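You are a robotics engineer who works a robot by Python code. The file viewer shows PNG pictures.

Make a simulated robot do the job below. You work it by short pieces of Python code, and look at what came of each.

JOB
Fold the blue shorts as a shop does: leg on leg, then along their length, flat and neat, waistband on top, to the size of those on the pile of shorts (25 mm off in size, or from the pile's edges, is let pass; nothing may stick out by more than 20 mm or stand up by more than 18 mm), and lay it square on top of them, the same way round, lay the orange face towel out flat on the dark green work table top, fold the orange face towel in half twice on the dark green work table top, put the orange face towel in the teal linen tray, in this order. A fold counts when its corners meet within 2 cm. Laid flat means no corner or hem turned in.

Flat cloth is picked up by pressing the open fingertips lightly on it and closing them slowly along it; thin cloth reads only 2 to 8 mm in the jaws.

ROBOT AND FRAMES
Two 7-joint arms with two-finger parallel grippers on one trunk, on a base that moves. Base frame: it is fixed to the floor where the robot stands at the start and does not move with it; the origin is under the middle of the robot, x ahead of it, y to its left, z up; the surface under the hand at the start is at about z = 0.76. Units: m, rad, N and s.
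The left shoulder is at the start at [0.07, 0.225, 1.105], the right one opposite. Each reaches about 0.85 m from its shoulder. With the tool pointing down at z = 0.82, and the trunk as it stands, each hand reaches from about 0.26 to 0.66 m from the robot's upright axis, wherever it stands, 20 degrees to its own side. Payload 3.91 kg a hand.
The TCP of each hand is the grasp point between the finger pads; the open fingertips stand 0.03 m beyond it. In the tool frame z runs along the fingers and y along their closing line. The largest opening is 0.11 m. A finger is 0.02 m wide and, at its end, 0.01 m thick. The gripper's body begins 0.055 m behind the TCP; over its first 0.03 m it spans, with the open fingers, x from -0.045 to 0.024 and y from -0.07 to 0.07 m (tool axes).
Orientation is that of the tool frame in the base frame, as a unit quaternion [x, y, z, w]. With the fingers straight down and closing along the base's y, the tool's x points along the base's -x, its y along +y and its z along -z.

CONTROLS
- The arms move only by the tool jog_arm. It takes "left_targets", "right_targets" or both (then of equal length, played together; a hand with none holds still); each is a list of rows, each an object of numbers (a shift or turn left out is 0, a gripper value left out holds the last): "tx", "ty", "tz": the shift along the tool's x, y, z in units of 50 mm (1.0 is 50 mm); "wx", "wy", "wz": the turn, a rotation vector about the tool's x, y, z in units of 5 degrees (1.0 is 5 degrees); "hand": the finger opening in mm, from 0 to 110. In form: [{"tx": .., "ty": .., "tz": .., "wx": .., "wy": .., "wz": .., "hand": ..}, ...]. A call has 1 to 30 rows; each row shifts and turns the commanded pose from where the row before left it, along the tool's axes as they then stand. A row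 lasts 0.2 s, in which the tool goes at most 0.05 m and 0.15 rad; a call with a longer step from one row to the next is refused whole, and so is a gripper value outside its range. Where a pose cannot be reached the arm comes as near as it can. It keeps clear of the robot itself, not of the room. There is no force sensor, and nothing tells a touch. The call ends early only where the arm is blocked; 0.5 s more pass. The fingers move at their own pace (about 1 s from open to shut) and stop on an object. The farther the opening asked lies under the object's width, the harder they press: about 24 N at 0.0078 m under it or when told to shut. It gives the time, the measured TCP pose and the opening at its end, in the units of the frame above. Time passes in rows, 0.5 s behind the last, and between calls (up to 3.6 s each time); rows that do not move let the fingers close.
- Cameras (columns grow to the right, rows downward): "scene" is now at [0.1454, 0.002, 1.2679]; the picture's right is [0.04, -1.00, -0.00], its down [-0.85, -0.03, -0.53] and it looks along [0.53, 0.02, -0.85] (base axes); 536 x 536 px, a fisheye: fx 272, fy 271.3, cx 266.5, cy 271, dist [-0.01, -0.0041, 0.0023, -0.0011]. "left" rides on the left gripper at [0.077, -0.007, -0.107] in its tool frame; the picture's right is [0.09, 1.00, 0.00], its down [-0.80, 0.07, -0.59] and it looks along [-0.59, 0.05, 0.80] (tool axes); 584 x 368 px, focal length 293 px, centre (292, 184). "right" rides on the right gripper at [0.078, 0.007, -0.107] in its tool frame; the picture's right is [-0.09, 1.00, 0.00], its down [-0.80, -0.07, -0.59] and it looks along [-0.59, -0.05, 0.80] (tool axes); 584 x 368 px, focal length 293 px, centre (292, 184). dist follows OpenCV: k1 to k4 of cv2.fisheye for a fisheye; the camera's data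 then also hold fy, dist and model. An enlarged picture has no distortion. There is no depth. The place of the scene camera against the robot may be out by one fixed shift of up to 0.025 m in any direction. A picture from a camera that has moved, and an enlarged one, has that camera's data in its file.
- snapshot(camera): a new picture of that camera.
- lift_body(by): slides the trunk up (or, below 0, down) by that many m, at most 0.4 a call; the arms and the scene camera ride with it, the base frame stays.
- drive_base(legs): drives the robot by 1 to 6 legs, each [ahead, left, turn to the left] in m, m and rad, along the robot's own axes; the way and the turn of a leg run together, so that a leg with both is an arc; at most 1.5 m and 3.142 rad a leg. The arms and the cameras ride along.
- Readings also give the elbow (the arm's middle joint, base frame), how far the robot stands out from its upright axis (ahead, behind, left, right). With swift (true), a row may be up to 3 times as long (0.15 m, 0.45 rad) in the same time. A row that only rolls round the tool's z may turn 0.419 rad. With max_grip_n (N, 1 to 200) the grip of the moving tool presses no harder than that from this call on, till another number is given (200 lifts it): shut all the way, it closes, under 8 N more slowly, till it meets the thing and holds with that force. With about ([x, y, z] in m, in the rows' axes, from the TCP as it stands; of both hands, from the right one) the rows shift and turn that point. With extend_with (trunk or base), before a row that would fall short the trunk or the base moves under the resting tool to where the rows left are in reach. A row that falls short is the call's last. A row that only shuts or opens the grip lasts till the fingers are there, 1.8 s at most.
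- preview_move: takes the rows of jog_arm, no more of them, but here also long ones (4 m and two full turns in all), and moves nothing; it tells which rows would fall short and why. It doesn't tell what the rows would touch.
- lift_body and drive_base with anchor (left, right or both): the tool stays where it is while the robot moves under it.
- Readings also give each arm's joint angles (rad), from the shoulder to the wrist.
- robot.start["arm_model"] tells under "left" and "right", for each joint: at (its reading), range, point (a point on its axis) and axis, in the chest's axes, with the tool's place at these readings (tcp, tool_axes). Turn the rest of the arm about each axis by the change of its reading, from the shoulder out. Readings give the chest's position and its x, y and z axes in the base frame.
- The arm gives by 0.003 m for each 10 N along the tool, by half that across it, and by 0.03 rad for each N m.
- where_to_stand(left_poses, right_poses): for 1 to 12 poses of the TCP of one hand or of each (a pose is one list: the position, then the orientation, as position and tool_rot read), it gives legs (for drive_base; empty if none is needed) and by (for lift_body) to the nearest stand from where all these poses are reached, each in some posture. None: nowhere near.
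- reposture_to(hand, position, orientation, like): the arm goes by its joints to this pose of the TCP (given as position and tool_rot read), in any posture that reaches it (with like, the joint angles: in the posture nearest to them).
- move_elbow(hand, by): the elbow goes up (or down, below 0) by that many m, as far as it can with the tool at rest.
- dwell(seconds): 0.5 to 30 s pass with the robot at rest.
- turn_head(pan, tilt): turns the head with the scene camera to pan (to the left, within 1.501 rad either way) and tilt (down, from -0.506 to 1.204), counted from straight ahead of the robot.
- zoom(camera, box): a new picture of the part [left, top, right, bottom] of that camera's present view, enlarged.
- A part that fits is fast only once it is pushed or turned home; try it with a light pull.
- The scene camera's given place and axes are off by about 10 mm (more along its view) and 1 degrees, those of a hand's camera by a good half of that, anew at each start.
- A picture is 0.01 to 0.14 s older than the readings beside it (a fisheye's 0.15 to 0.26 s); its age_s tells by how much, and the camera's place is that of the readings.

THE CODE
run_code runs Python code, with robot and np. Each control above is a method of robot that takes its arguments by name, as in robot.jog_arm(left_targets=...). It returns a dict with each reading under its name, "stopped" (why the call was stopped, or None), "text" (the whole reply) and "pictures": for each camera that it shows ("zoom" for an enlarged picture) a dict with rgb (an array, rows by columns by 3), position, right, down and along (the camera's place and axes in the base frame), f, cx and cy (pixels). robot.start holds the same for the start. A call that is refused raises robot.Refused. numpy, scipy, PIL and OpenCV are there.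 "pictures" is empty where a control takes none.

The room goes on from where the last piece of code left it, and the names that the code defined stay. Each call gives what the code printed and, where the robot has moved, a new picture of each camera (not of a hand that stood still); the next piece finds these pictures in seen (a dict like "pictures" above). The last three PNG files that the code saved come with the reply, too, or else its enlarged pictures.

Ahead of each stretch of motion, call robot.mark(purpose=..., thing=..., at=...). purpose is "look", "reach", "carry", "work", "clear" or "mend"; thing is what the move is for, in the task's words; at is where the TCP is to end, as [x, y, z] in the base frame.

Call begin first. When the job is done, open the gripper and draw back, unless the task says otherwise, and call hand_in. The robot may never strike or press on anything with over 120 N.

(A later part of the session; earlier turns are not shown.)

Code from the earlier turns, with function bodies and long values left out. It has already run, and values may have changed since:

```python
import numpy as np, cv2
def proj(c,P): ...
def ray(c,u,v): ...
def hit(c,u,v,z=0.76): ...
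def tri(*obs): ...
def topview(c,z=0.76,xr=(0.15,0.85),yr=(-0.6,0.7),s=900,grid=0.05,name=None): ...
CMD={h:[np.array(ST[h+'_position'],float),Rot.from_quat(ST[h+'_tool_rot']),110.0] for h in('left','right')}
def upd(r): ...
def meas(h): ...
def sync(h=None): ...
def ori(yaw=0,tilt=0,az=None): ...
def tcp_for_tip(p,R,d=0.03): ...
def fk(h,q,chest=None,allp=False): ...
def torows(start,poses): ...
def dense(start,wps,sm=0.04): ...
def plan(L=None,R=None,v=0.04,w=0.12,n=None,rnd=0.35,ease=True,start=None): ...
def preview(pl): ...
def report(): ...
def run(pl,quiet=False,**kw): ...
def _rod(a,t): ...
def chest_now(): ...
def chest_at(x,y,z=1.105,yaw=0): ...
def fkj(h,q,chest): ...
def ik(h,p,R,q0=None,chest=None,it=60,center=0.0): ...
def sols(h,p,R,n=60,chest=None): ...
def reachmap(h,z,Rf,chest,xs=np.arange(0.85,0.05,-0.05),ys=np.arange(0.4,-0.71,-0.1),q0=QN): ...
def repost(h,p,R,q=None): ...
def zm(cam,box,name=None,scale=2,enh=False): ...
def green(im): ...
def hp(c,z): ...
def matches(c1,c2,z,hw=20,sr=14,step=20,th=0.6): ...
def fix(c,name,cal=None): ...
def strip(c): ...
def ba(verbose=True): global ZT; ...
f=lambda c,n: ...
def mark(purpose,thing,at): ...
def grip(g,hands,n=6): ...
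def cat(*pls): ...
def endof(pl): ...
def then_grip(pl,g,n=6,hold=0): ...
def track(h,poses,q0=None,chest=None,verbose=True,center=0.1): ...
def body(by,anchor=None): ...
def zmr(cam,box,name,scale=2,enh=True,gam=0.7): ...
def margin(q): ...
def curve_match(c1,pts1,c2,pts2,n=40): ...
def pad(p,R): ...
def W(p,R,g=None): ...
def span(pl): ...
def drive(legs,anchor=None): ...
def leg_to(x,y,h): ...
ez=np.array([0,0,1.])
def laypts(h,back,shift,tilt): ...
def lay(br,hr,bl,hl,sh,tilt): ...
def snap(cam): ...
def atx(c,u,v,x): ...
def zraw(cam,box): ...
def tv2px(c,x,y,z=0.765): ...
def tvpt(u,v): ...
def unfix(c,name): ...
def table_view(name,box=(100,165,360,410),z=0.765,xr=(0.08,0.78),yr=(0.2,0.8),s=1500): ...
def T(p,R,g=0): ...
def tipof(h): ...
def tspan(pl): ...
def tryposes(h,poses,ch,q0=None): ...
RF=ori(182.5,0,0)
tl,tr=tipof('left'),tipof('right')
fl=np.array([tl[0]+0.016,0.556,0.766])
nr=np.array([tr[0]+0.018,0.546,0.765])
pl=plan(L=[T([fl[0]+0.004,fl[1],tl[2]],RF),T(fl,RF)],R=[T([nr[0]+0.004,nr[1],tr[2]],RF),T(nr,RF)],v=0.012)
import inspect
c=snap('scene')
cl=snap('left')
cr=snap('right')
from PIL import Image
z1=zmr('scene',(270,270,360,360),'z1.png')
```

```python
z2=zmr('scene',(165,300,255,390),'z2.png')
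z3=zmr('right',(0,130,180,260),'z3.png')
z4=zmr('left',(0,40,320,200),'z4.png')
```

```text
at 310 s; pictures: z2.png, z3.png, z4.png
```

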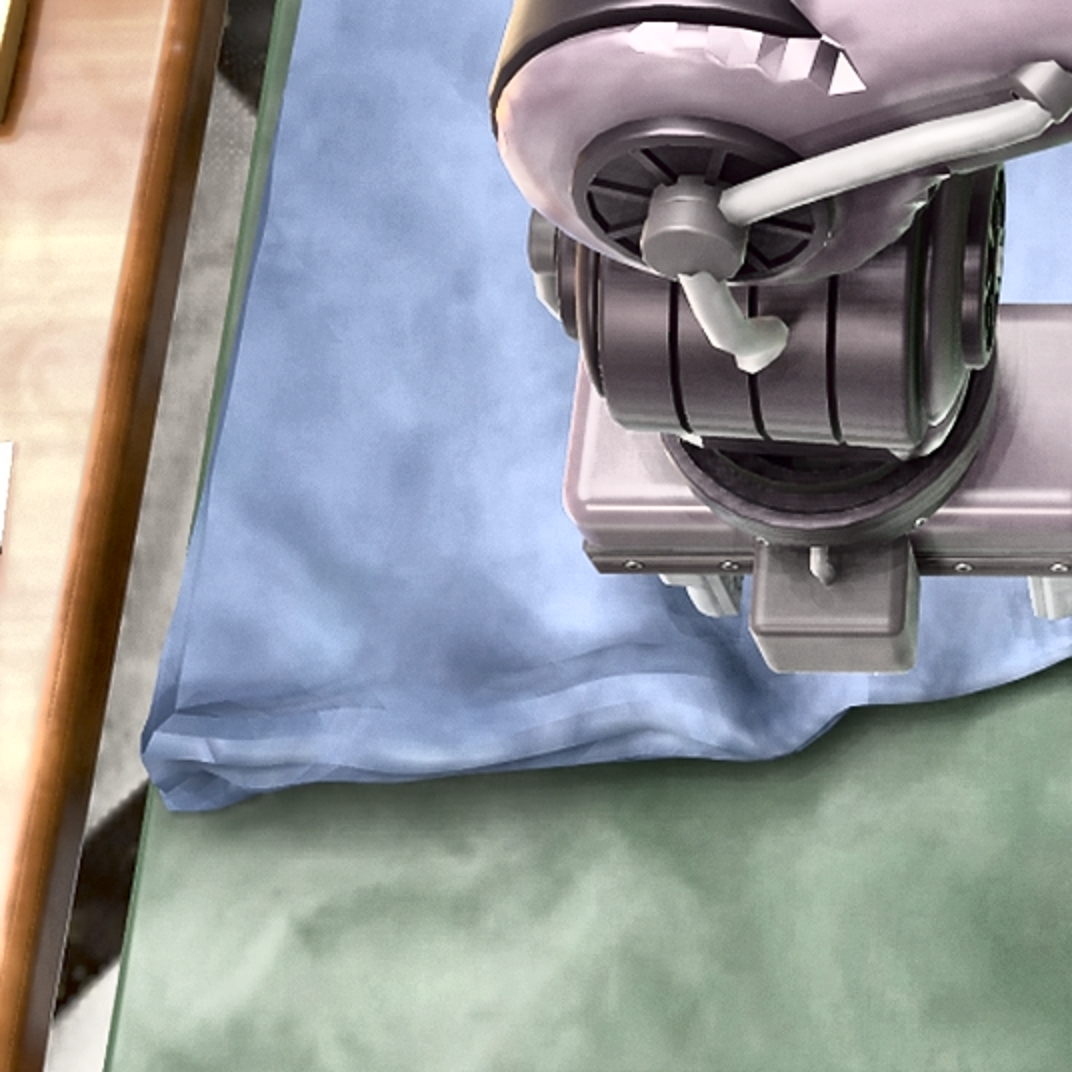

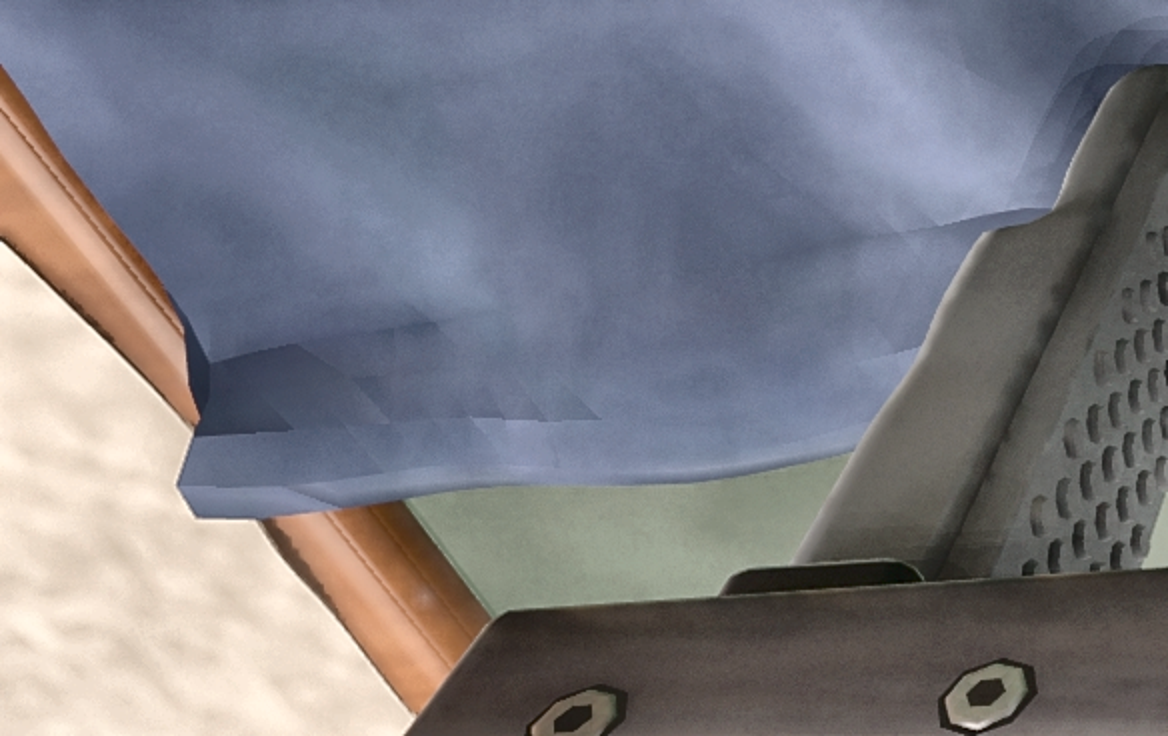

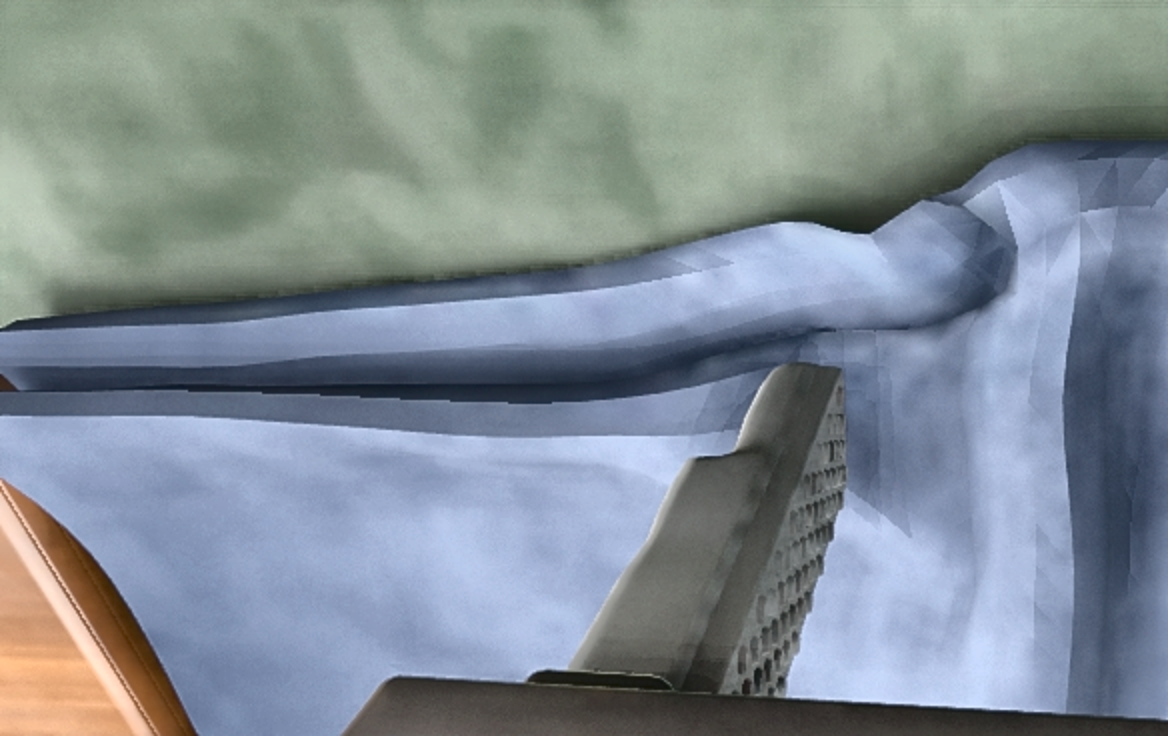

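```python
print(tri((z2,143,750),(z3,178,487)))
print(tri((z2,172,808),(z3,198,517)))
print(tri((z2,175,712),(z3,207,362)))
for (u,v) in [(0,328),(300,295),(600,265),(800,222),(1030,143),(1160,140)]:
    print('A far edge',hit(z4,u,v,0.762).round(3))
for (u,v) in [(0,392),(300,395),(550,403),(800,345)]:
    print('B far edge',hit(z4,u,v,0.769).round(3))
for (u,v) in [(260,790),(450,772),(660,757),(790,755),(850,707),(1000,685)]:
    print('near',hit(z2,u,v,0.763).round(3),hit(z2,u,v,0.775).round(3))
for (u,v) in [(400,498),(550,485),(700,482),(850,455)]:
    print('near r',hit(z3,u,v,0.763).round(3),hit(z3,u,v,0.775).round(3))
```

```text
(array([0.1503, 0.7221, 0.7857]), array([0.0008, 0.0008]))
(array([0.1418, 0.7178, 0.7836]), array([0.0054, 0.0054]))
(array([0.1614, 0.7202, 0.7749]), array([0.001, 0.001]))
A far edge [0.403 0.739 0.762]
A far edge [0.415 0.687 0.762]
A far edge [0.427 0.636 0.762]
A far edge [0.438 0.603 0.762]
A far edge [0.454 0.568 0.762]
A far edge [0.457 0.547 0.762]
B far edge [0.395 0.737 0.769]
B far edge [0.4   0.687 0.769]
B far edge [0.404 0.645 0.769]
B far edge [0.42  0.602 0.769]
near [0.147 0.7   0.763] [0.145 0.696 0.775]
near [0.154 0.653 0.763] [0.151 0.65  0.775]
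near [0.16  0.601 0.763] [0.158 0.599 0.775]
near [0.162 0.569 0.763] [0.16  0.567 0.775]
near [0.174 0.555 0.763] [0.172 0.553 0.775]
near [0.182 0.517 0.763] [0.179 0.516 0.775]
near r [0.127 0.718 0.763] [0.138 0.706 0.775]
near r [0.129 0.696 0.763] [0.139 0.685 0.775]
near r [0.128 0.675 0.763] [0.139 0.666 0.775]
near r [0.132 0.652 0.763] [0.143 0.644 0.775]
at 310 s; pictures: none, as the robot has not moved
```

```python
print(hit(z1,632,810,0.766).round(3),hit(z1,702,697,0.763).round(3),hit(z1,650,702,0.763).round(3),hit(z1,480,800,0.766).round(3))
sync()
Rw=ori(180,0,0)
pl=plan(R=[T([0.262,0.335,0.797],Rw,44),T([0.265,0.323,0.785],Rw,44),T([0.265,0.323,0.7625],Rw,44)],v=[0.04,0.02,0.012])
r=preview(pl); print(r['text'][:300] if r else r)
```

```text
[0.253 0.312 0.766] [0.284 0.291 0.763] [0.282 0.305 0.763] [0.254 0.349 0.766]
10 rows: every row is in reach
every row is in reach
at 310 s; pictures: scene
```

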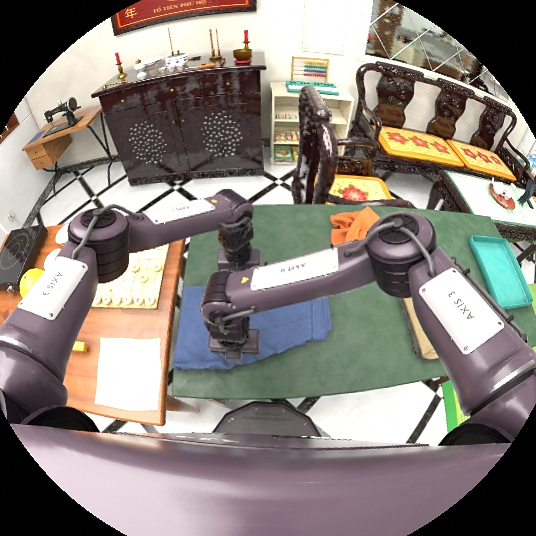

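```python
mark('mend','blue shorts',[0.265,0.323,0.812])
pl=plan(R=[T([0.262,0.335,0.797],Rw,44),T([0.265,0.323,0.782],Rw,44)],v=[0.04,0.02])
run(pl)
cr=snap('right')
topview(cr,0.768,(0.2,0.5),(0.24,0.46),3000,0.02,'r.png')
table_view('tv.png')
```

```text
left [0.4187 0.5553 0.827 ] err [-0.3 -0.4  0.3] rot err 0.0 open 0.0722 q [ 1.26  0.17 -1.87  0.89 -1.1  -0.03 -0.78]
right [0.2645 0.321  0.813 ] err [-0.5 -2.   1. ] rot err 0.4 open 0.0439 q [ 1.39  0.49 -2.19  1.66 -0.88 -0.22 -0.42]
t 313.3 base [-0.1322, 0.4608, 0.002] chest [-0.126, 0.459, 1.3211]
at 313 s; pictures: scene, right, r.png, tv.png
```

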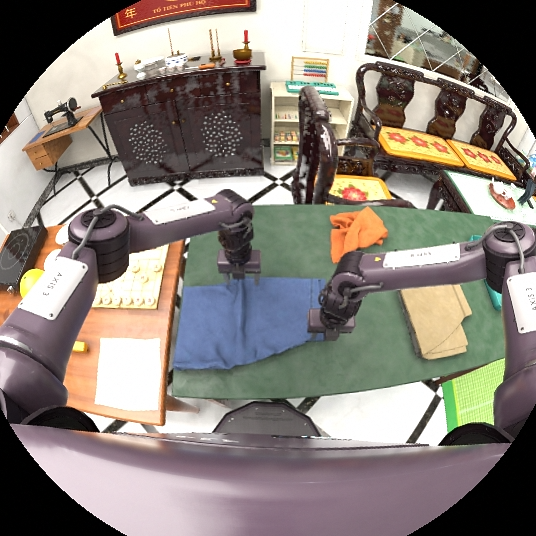

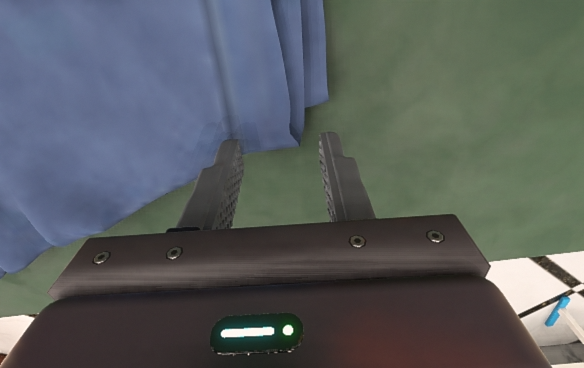

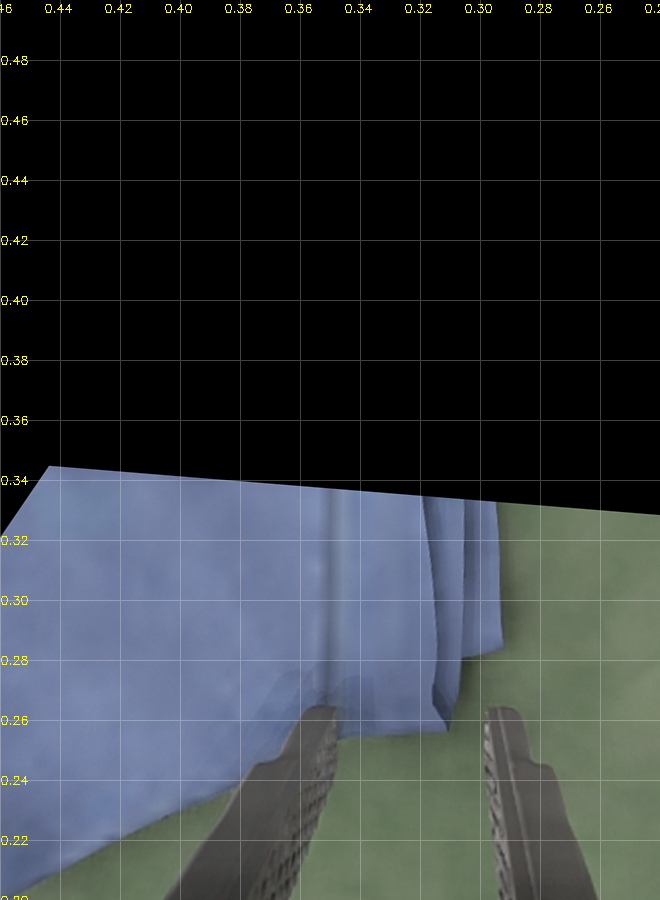

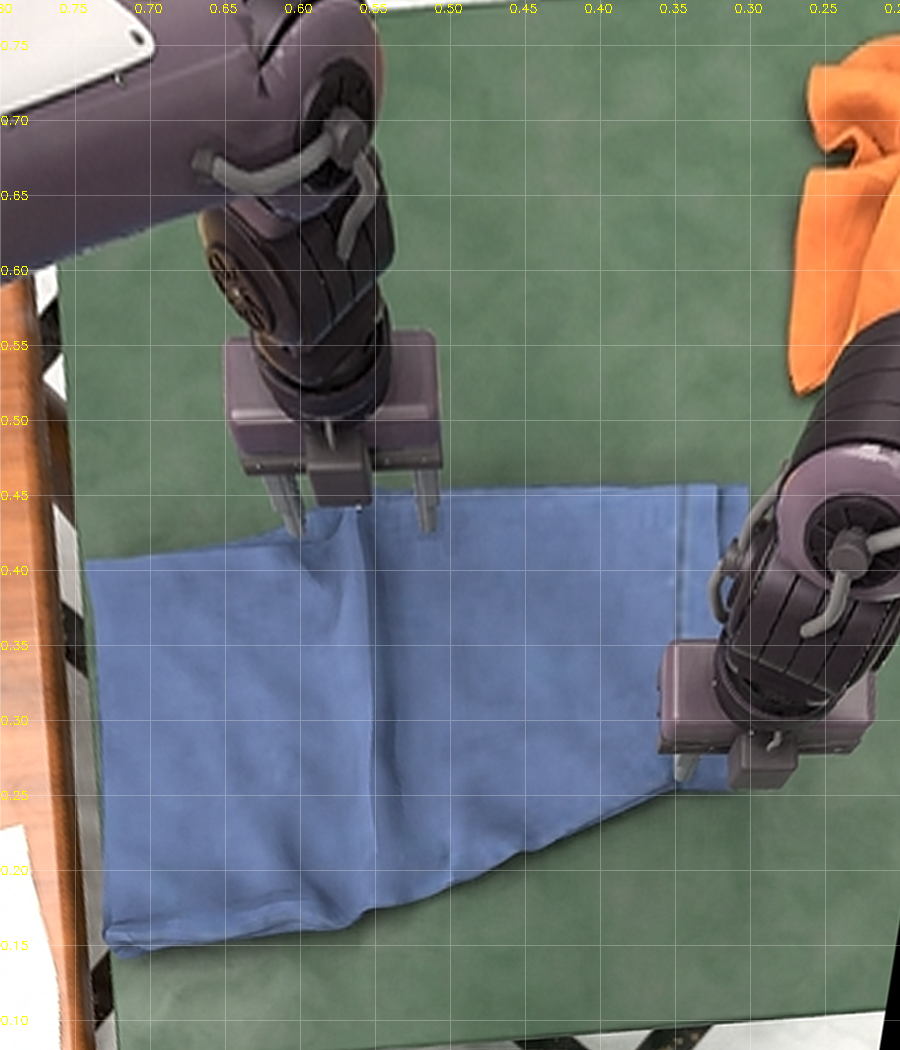

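```python
mark('mend','blue shorts',[0.266,0.324,0.792])
pl=plan(R=[T([0.266,0.324,0.762],Rw,44)],v=0.012)
pl=then_grip(pl,0,n=7,hold=2)
run(pl,max_grip_n=12)
cr=snap('right')
Image.fromarray(cr['rgb']).resize((1168,736)).save('r.png')
table_view('tv.png')
```

```text
left [0.4186 0.5554 0.827 ] err [-0.4 -0.3  0.3] rot err 0.0 open 0.0722 q [ 1.26  0.17 -1.87  0.89 -1.1  -0.03 -0.78]
right [0.2653 0.3221 0.7961] err [-0.7 -1.9  4.1] rot err 0.5 open 0.0111 q [ 1.35  0.48 -2.2   1.61 -0.84 -0.23 -0.44]
t 317.8 base [-0.1322, 0.4608, 0.002] chest [-0.1262, 0.4592, 1.3211]
at 318 s; pictures: scene, right, r.png, tv.png
```

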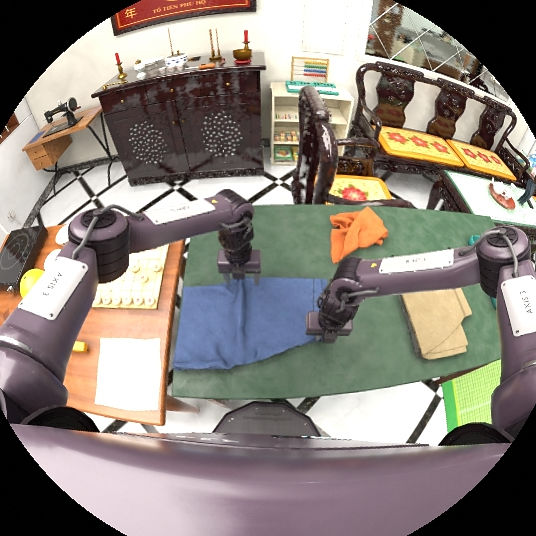

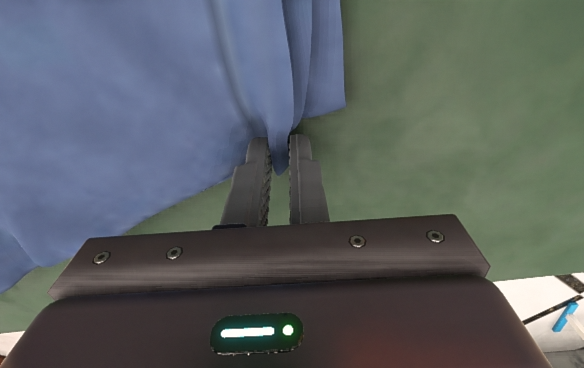

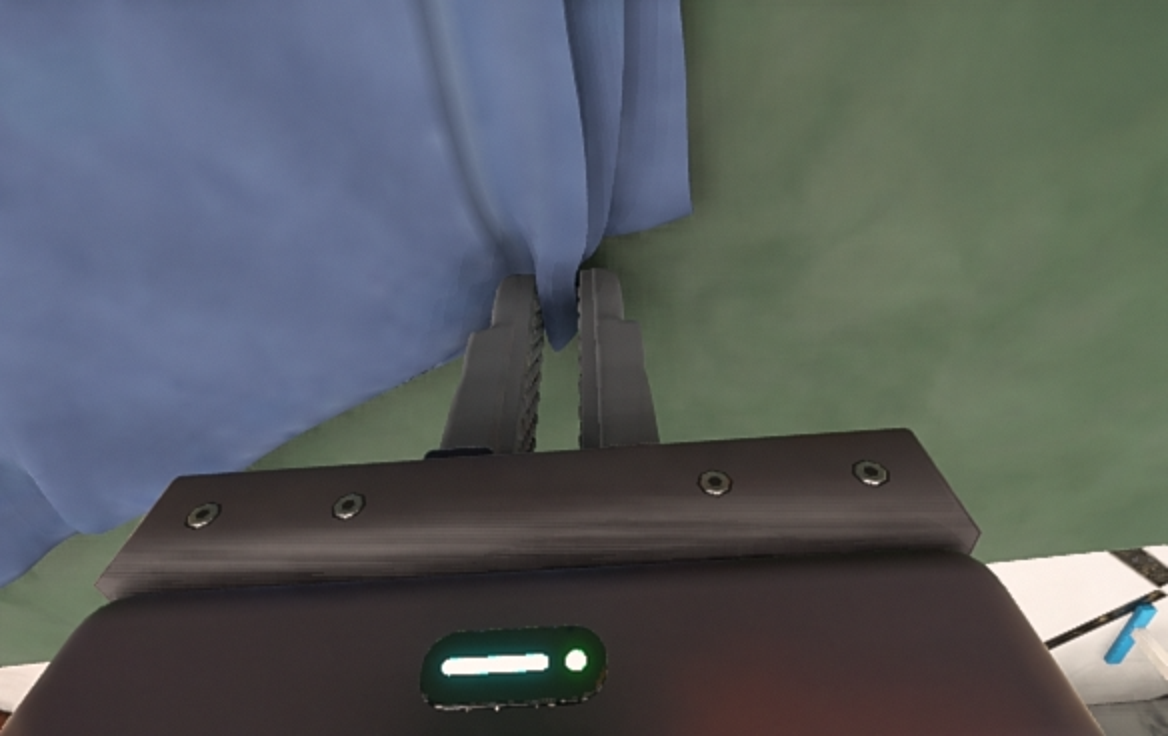

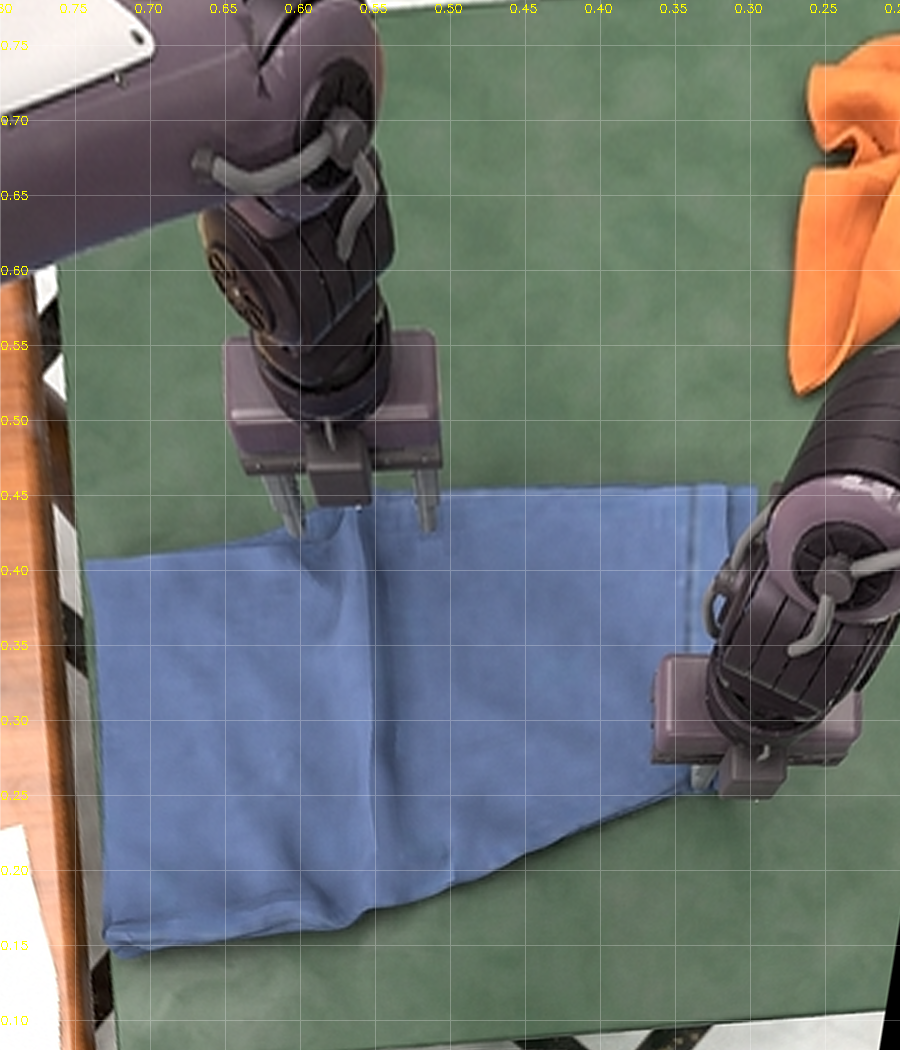

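```python
mark('mend','blue shorts',[0.297,0.313,0.807])
pl=plan(R=[T([0.272,0.321,0.781],Rw),T([0.298,0.313,0.779],Rw)],v=0.008)
run(pl)
cr=snap('right')
topview(cr,0.768,(0.22,0.4),(0.24,0.46),4000,0.02,'r.png')
table_view('tv.png')
```

```text
left [0.4187 0.5553 0.8269] err [-0.3 -0.4  0.2] rot err 0.0 open 0.0722 q [ 1.26  0.17 -1.87  0.89 -1.1  -0.03 -0.78]
right [0.2968 0.3111 0.8102] err [-1.2 -1.9  1.2] rot err 0.5 open 0.011 q [ 1.39  0.49 -2.18  1.56 -0.87 -0.16 -0.49]
t 319.6 base [-0.1322, 0.4608, 0.002] chest [-0.1259, 0.459, 1.3211]
at 320 s; pictures: scene, right, r.png, tv.png
```

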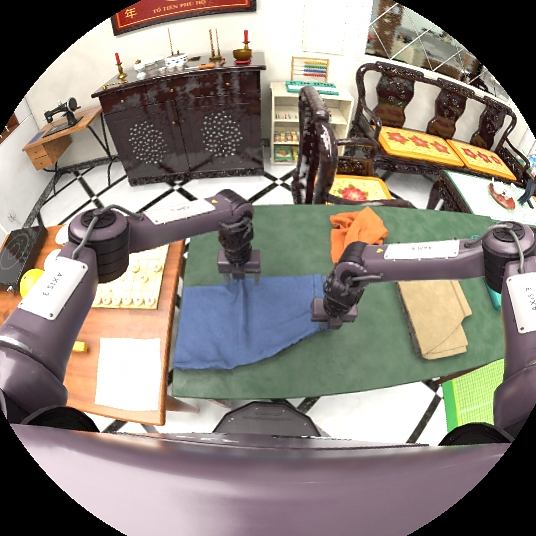

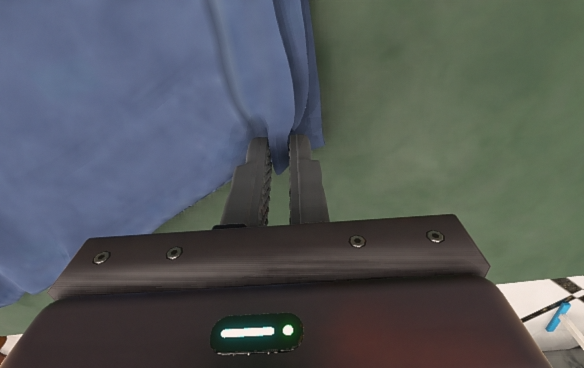

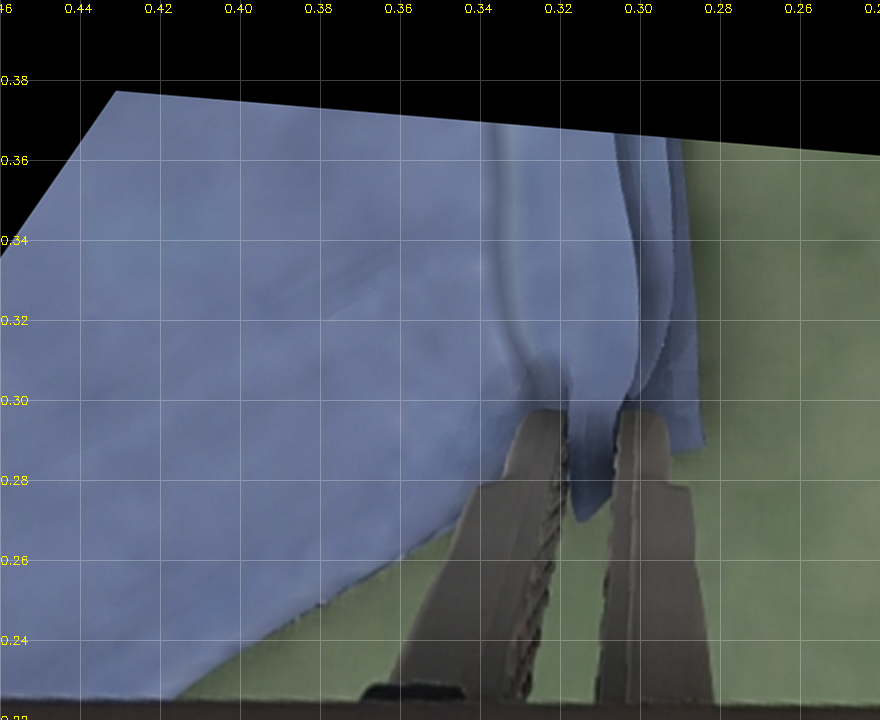

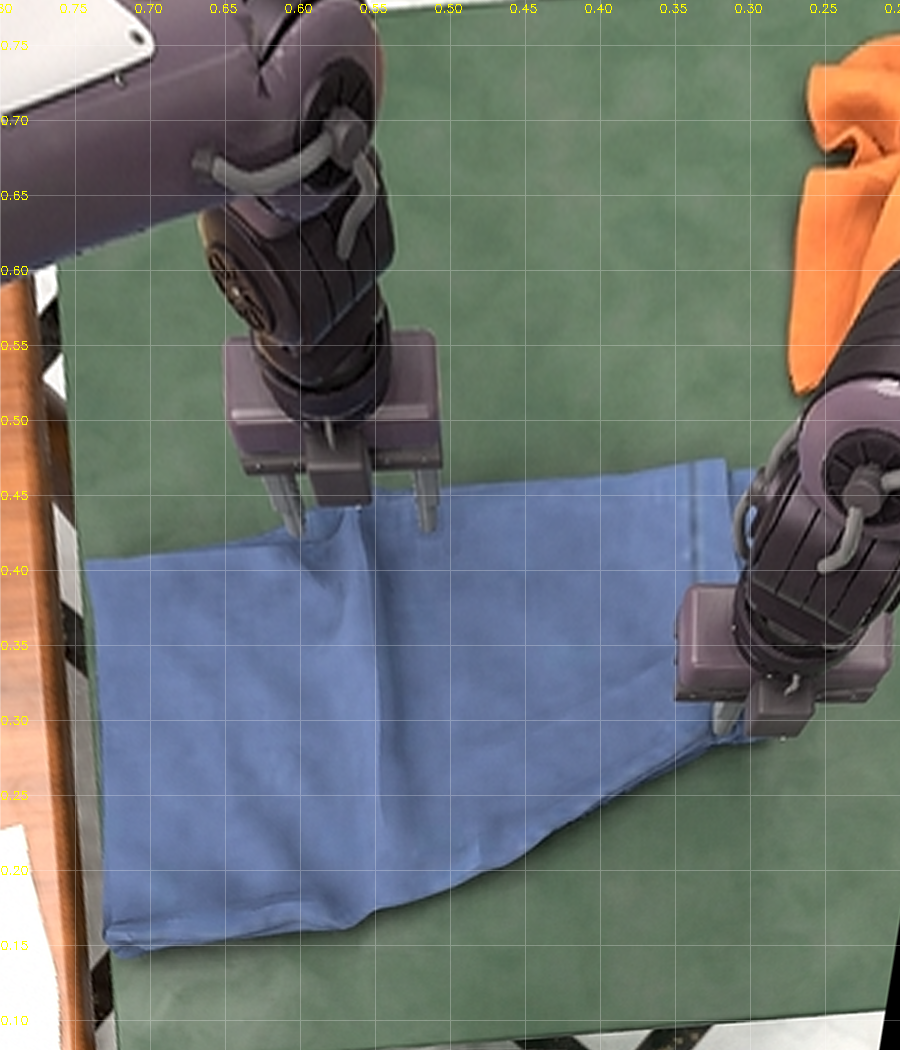

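```python
mark('clear','blue shorts',[0.28,0.40,0.84])
pl=plan(R=[T([0.299,0.308,0.7745],Rw)],v=0.006)
pl=then_grip(pl,36,n=4,hold=1)
run(pl,quiet=True)
pl=plan(R=[T([0.299,0.308,0.80],Rw,50),T([0.215,0.53,0.81],RF,72)],v=[0.02,0.04])
run(pl)
table_view('tv.png')
z1=zmr('scene',(270,265,360,355),'z1.png')
```

```text
left [0.4181 0.5557 0.827 ] err [-0.9  0.   0.3] rot err 0.0 open 0.0722 q [ 1.26  0.17 -1.87  0.89 -1.1  -0.03 -0.78]
right [0.2144 0.532  0.8396] err [-0.6  2.  -0.4] rot err 0.3 open 0.0718 q [ 1.29 -0.06 -2.01  1.44 -1.12 -0.22 -0.1 ]
t 325.3 base [-0.1322, 0.4608, 0.002] chest [-0.1273, 0.4598, 1.3203]
at 325 s; pictures: scene, right, tv.png, z1.png
```

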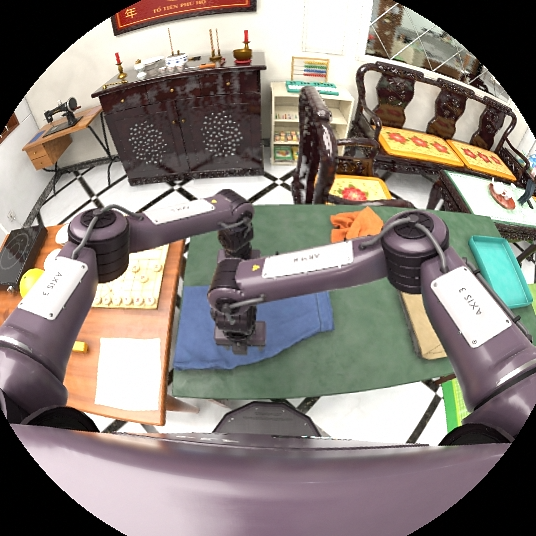

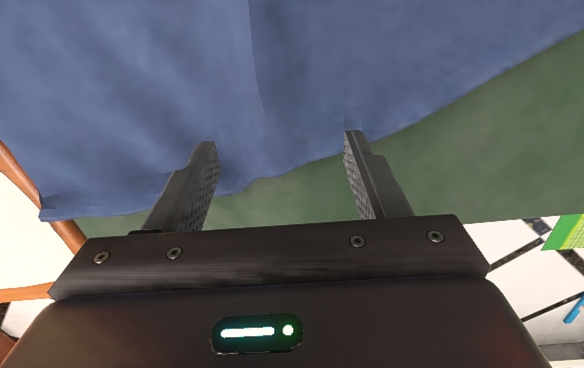

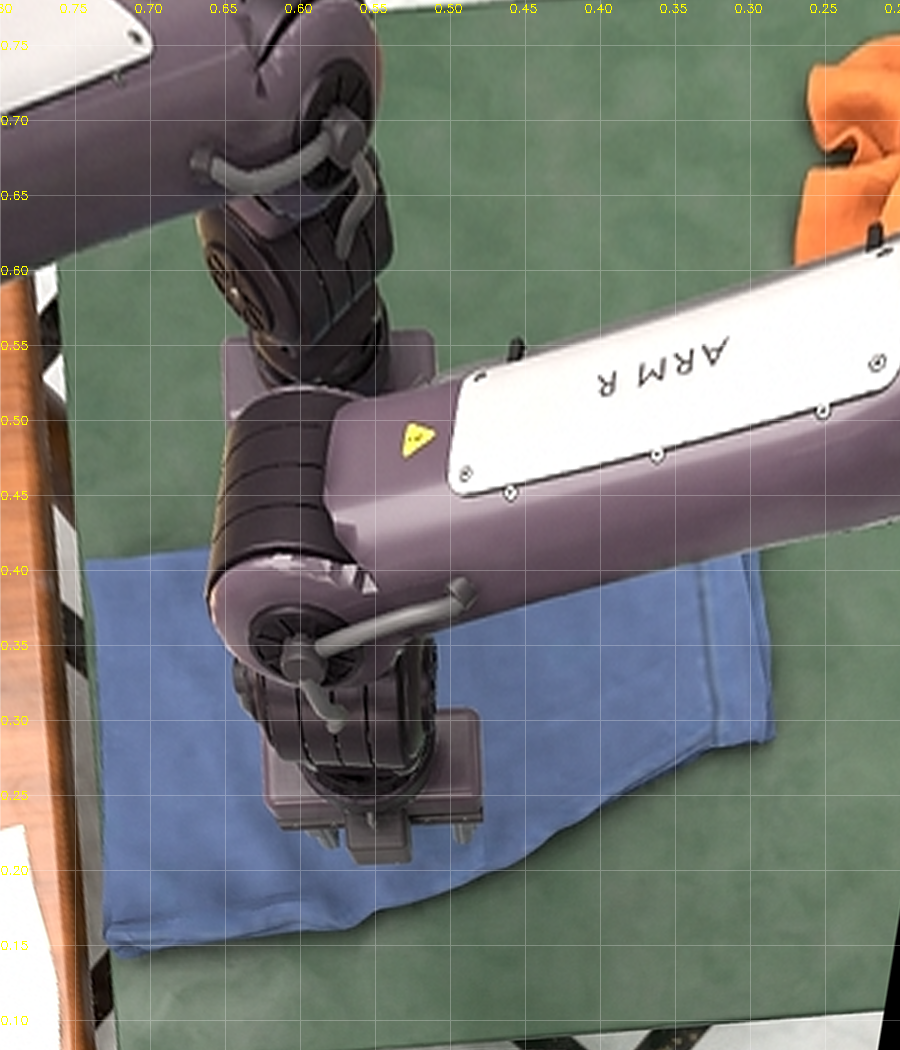

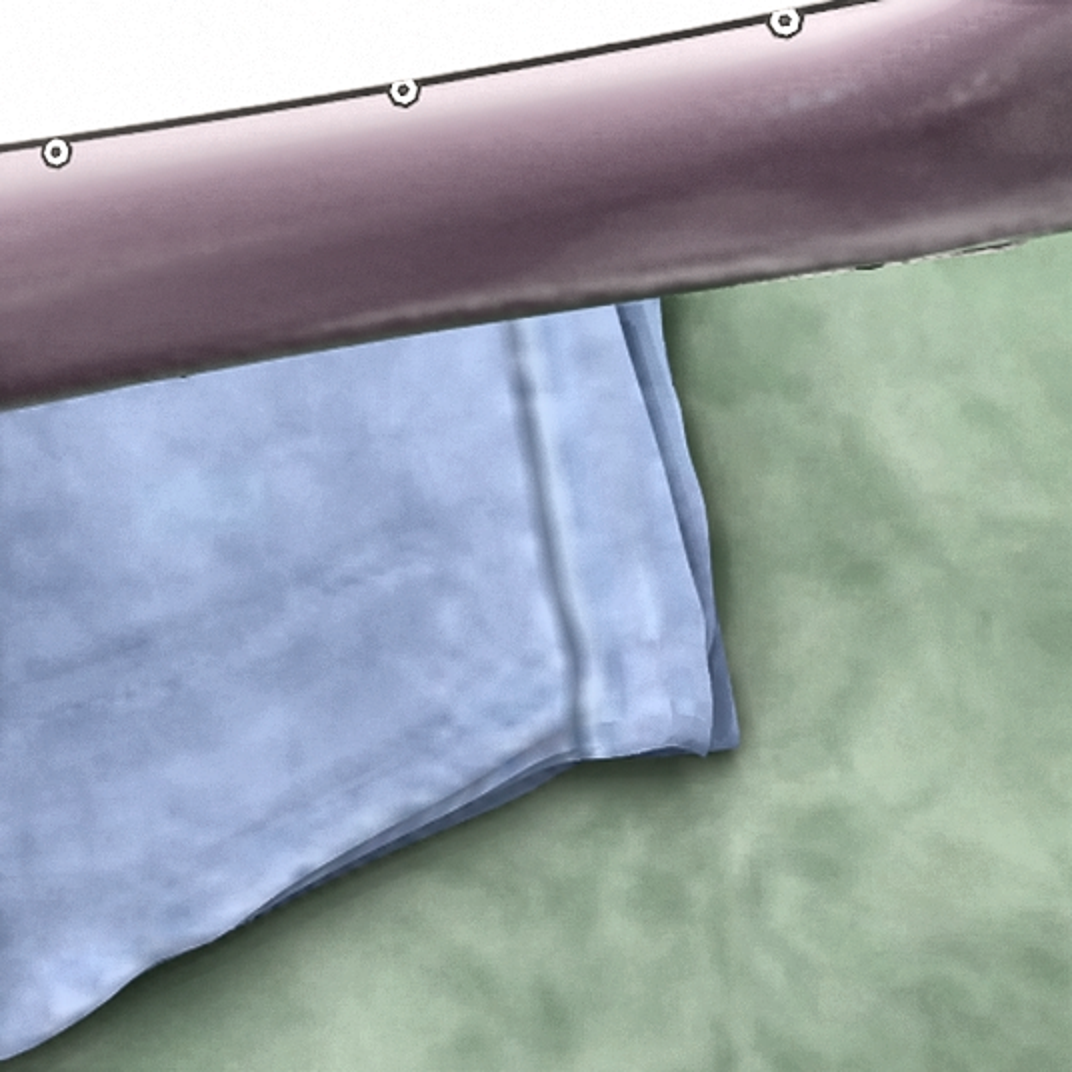

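```python
RF=ori(183,0,0)
pN=np.array([0.209,0.550]); pF=np.array([0.405,0.560])
mark('reach','blue shorts',[pN[0],pN[1],0.792])
pl=plan(R=[T([pN[0],pN[1],0.782],RF,72),T([pN[0],pN[1],0.7595],RF,72)],v=[0.025,0.008])
pl=then_grip(pl,44,n=7,hold=1)
r=preview(pl)
if 'every row' in r['text']:
    run(pl,max_grip_n=40)
    cr=snap('right')
    Image.fromarray(cr['rgb']).resize((1168,736)).save('r.png')
    z1=zmr('scene',(270,265,360,355),'z1.png')
    z2=zmr('scene',(185,310,275,400),'z2.png')
```

```text
14 rows: every row is in reach
left [0.4178 0.5558 0.8273] err [-1.2  0.1  0.6] rot err 0.0 open 0.0722 q [ 1.26  0.17 -1.87  0.89 -1.1  -0.03 -0.78]
right [0.21   0.551  0.7945] err [1. 1. 5.] rot err 0.6 open 0.044 q [ 1.19 -0.16 -2.07  1.25 -1.04 -0.24 -0.16]
t 330.1 base [-0.1322, 0.4608, 0.002] chest [-0.1273, 0.4609, 1.3202]
at 330 s; pictures: scene, right, r.png, z1.png, z2.png
```

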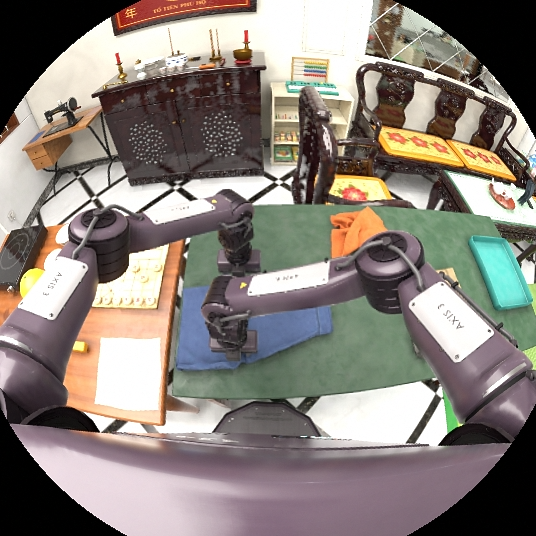

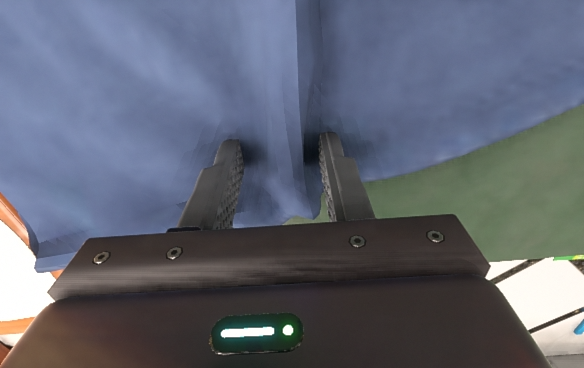

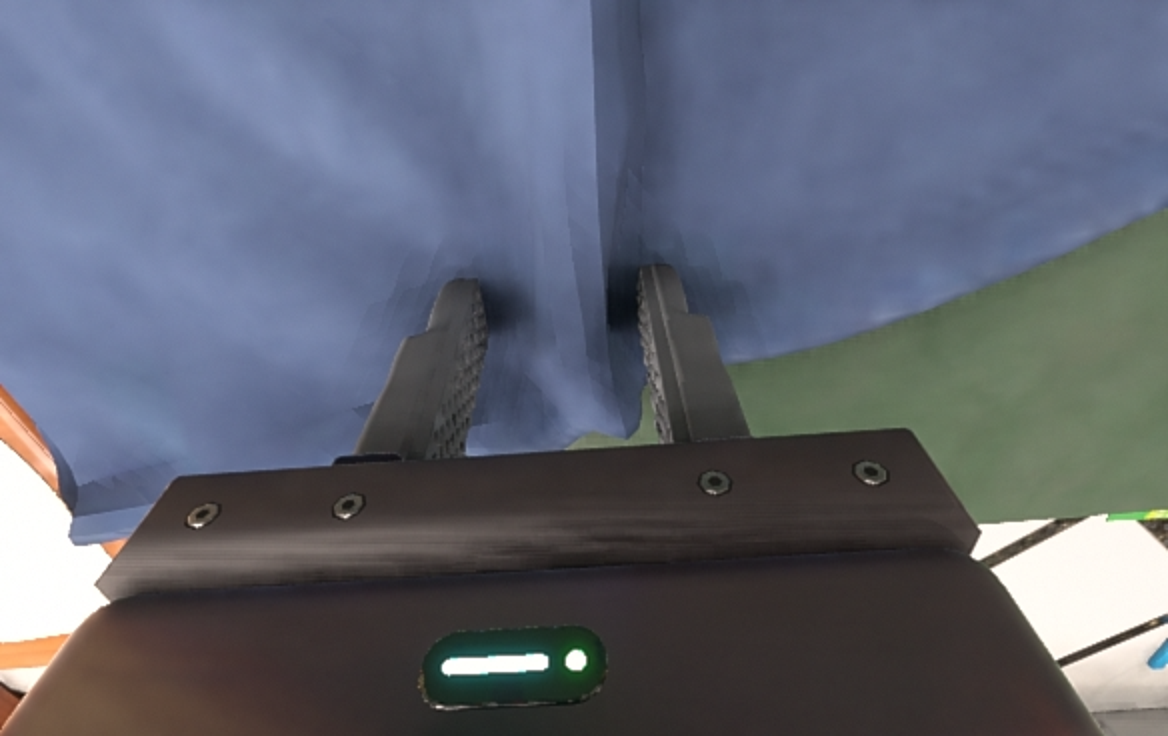

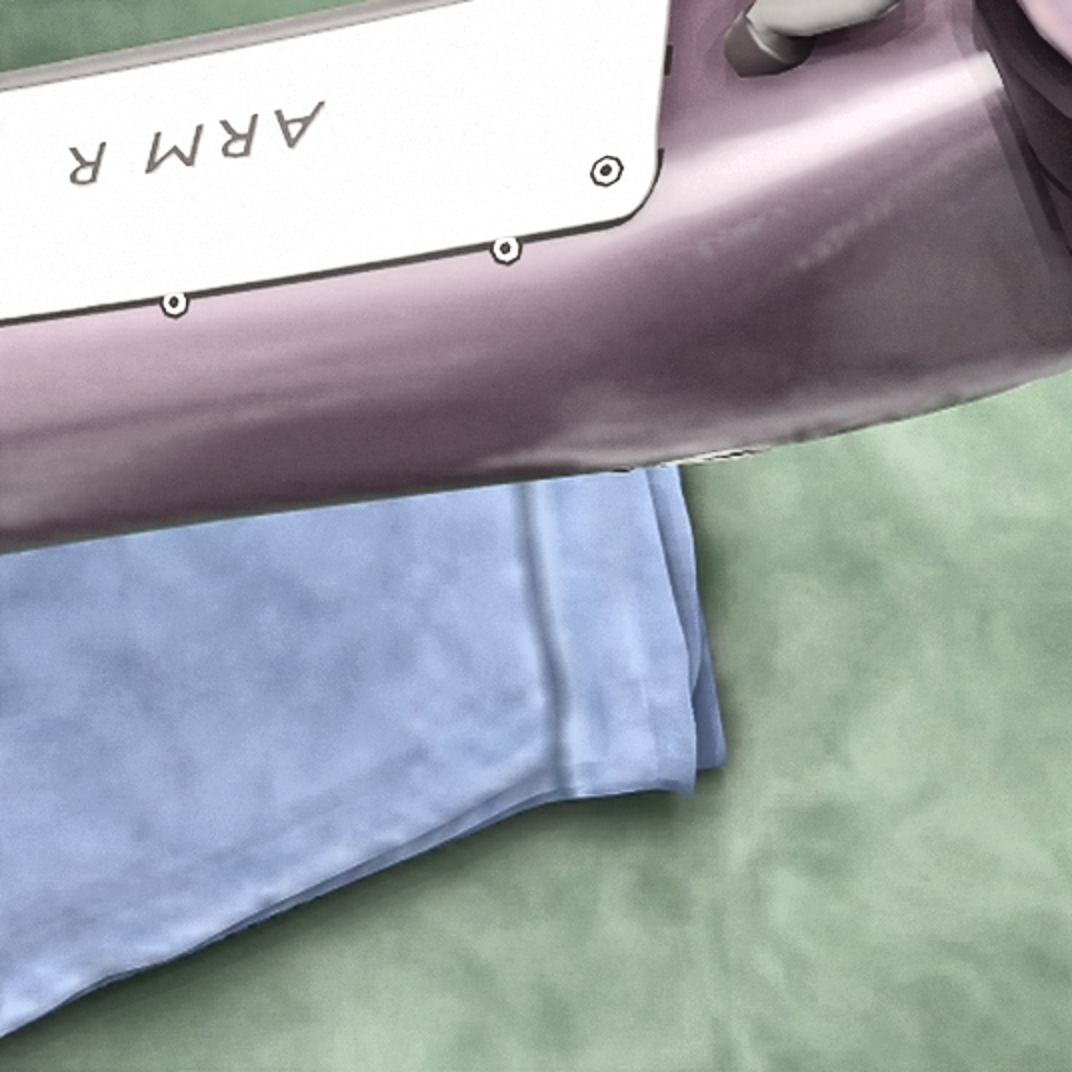

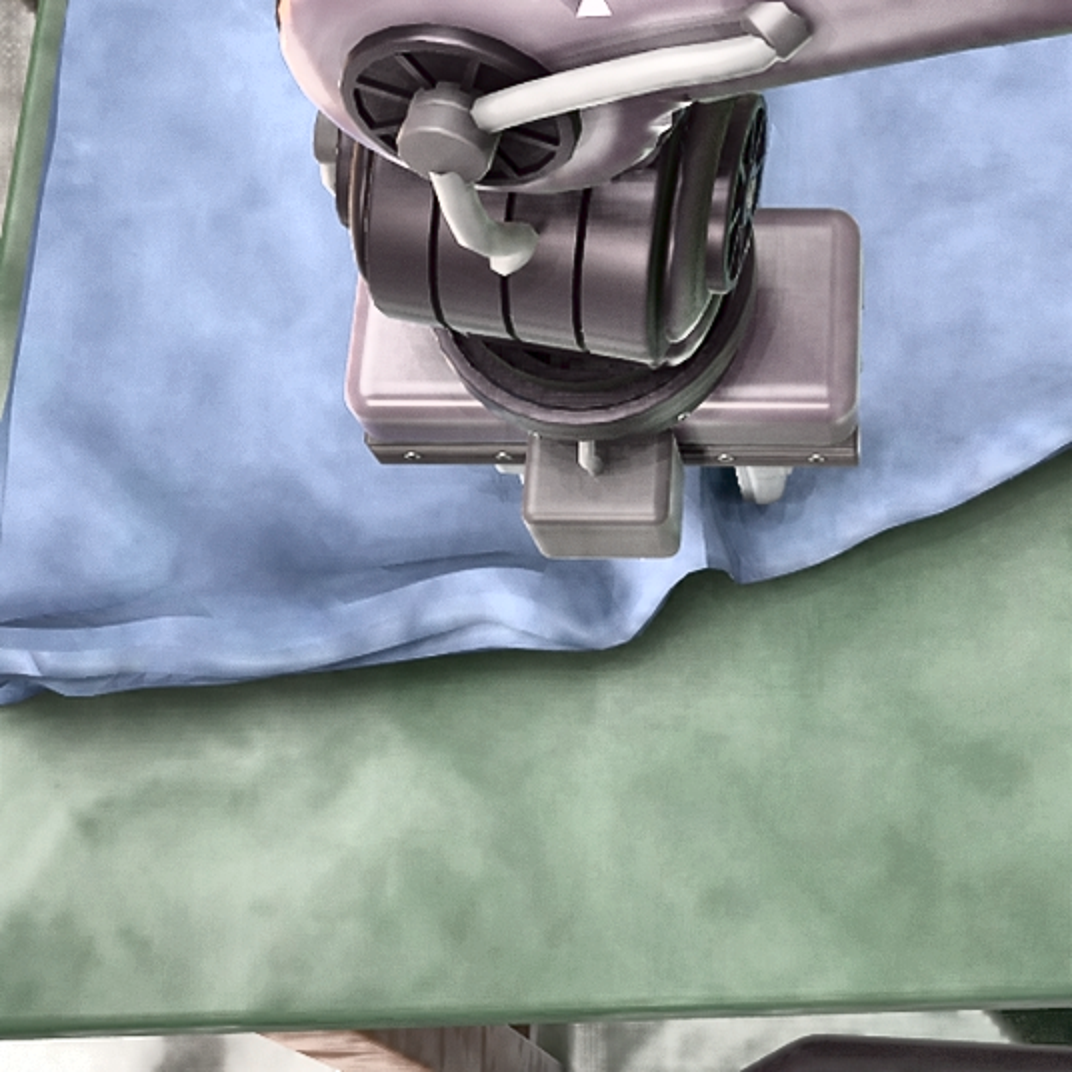

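```python
mark('work','blue shorts',[pN[0],pN[1],0.792])
pl=grip(0,['right'],n=8)
run(pl)
robot.dwell(seconds=0.5) if False else None
cr=snap('right')
Image.fromarray(cr['rgb']).resize((1168,736)).save('r.png')
z1=zmr('scene',(270,265,360,355),'z1.png')
z2=zmr('scene',(165,310,265,410),'z2.png')
```

```text
left [0.4181 0.5557 0.8275] err [-0.9  0.   0.8] rot err 0.0 open 0.0722 q [ 1.26  0.17 -1.87  0.89 -1.1  -0.03 -0.78]
right [0.2103 0.5505 0.7946] err [1.3 0.5 5.1] rot err 0.4 open 0.0077 q [ 1.19 -0.16 -2.07  1.25 -1.04 -0.24 -0.17]
t 334.7 base [-0.1322, 0.4608, 0.002] chest [-0.1273, 0.4605, 1.3202]
at 335 s; pictures: scene, right, r.png, z1.png, z2.png
```

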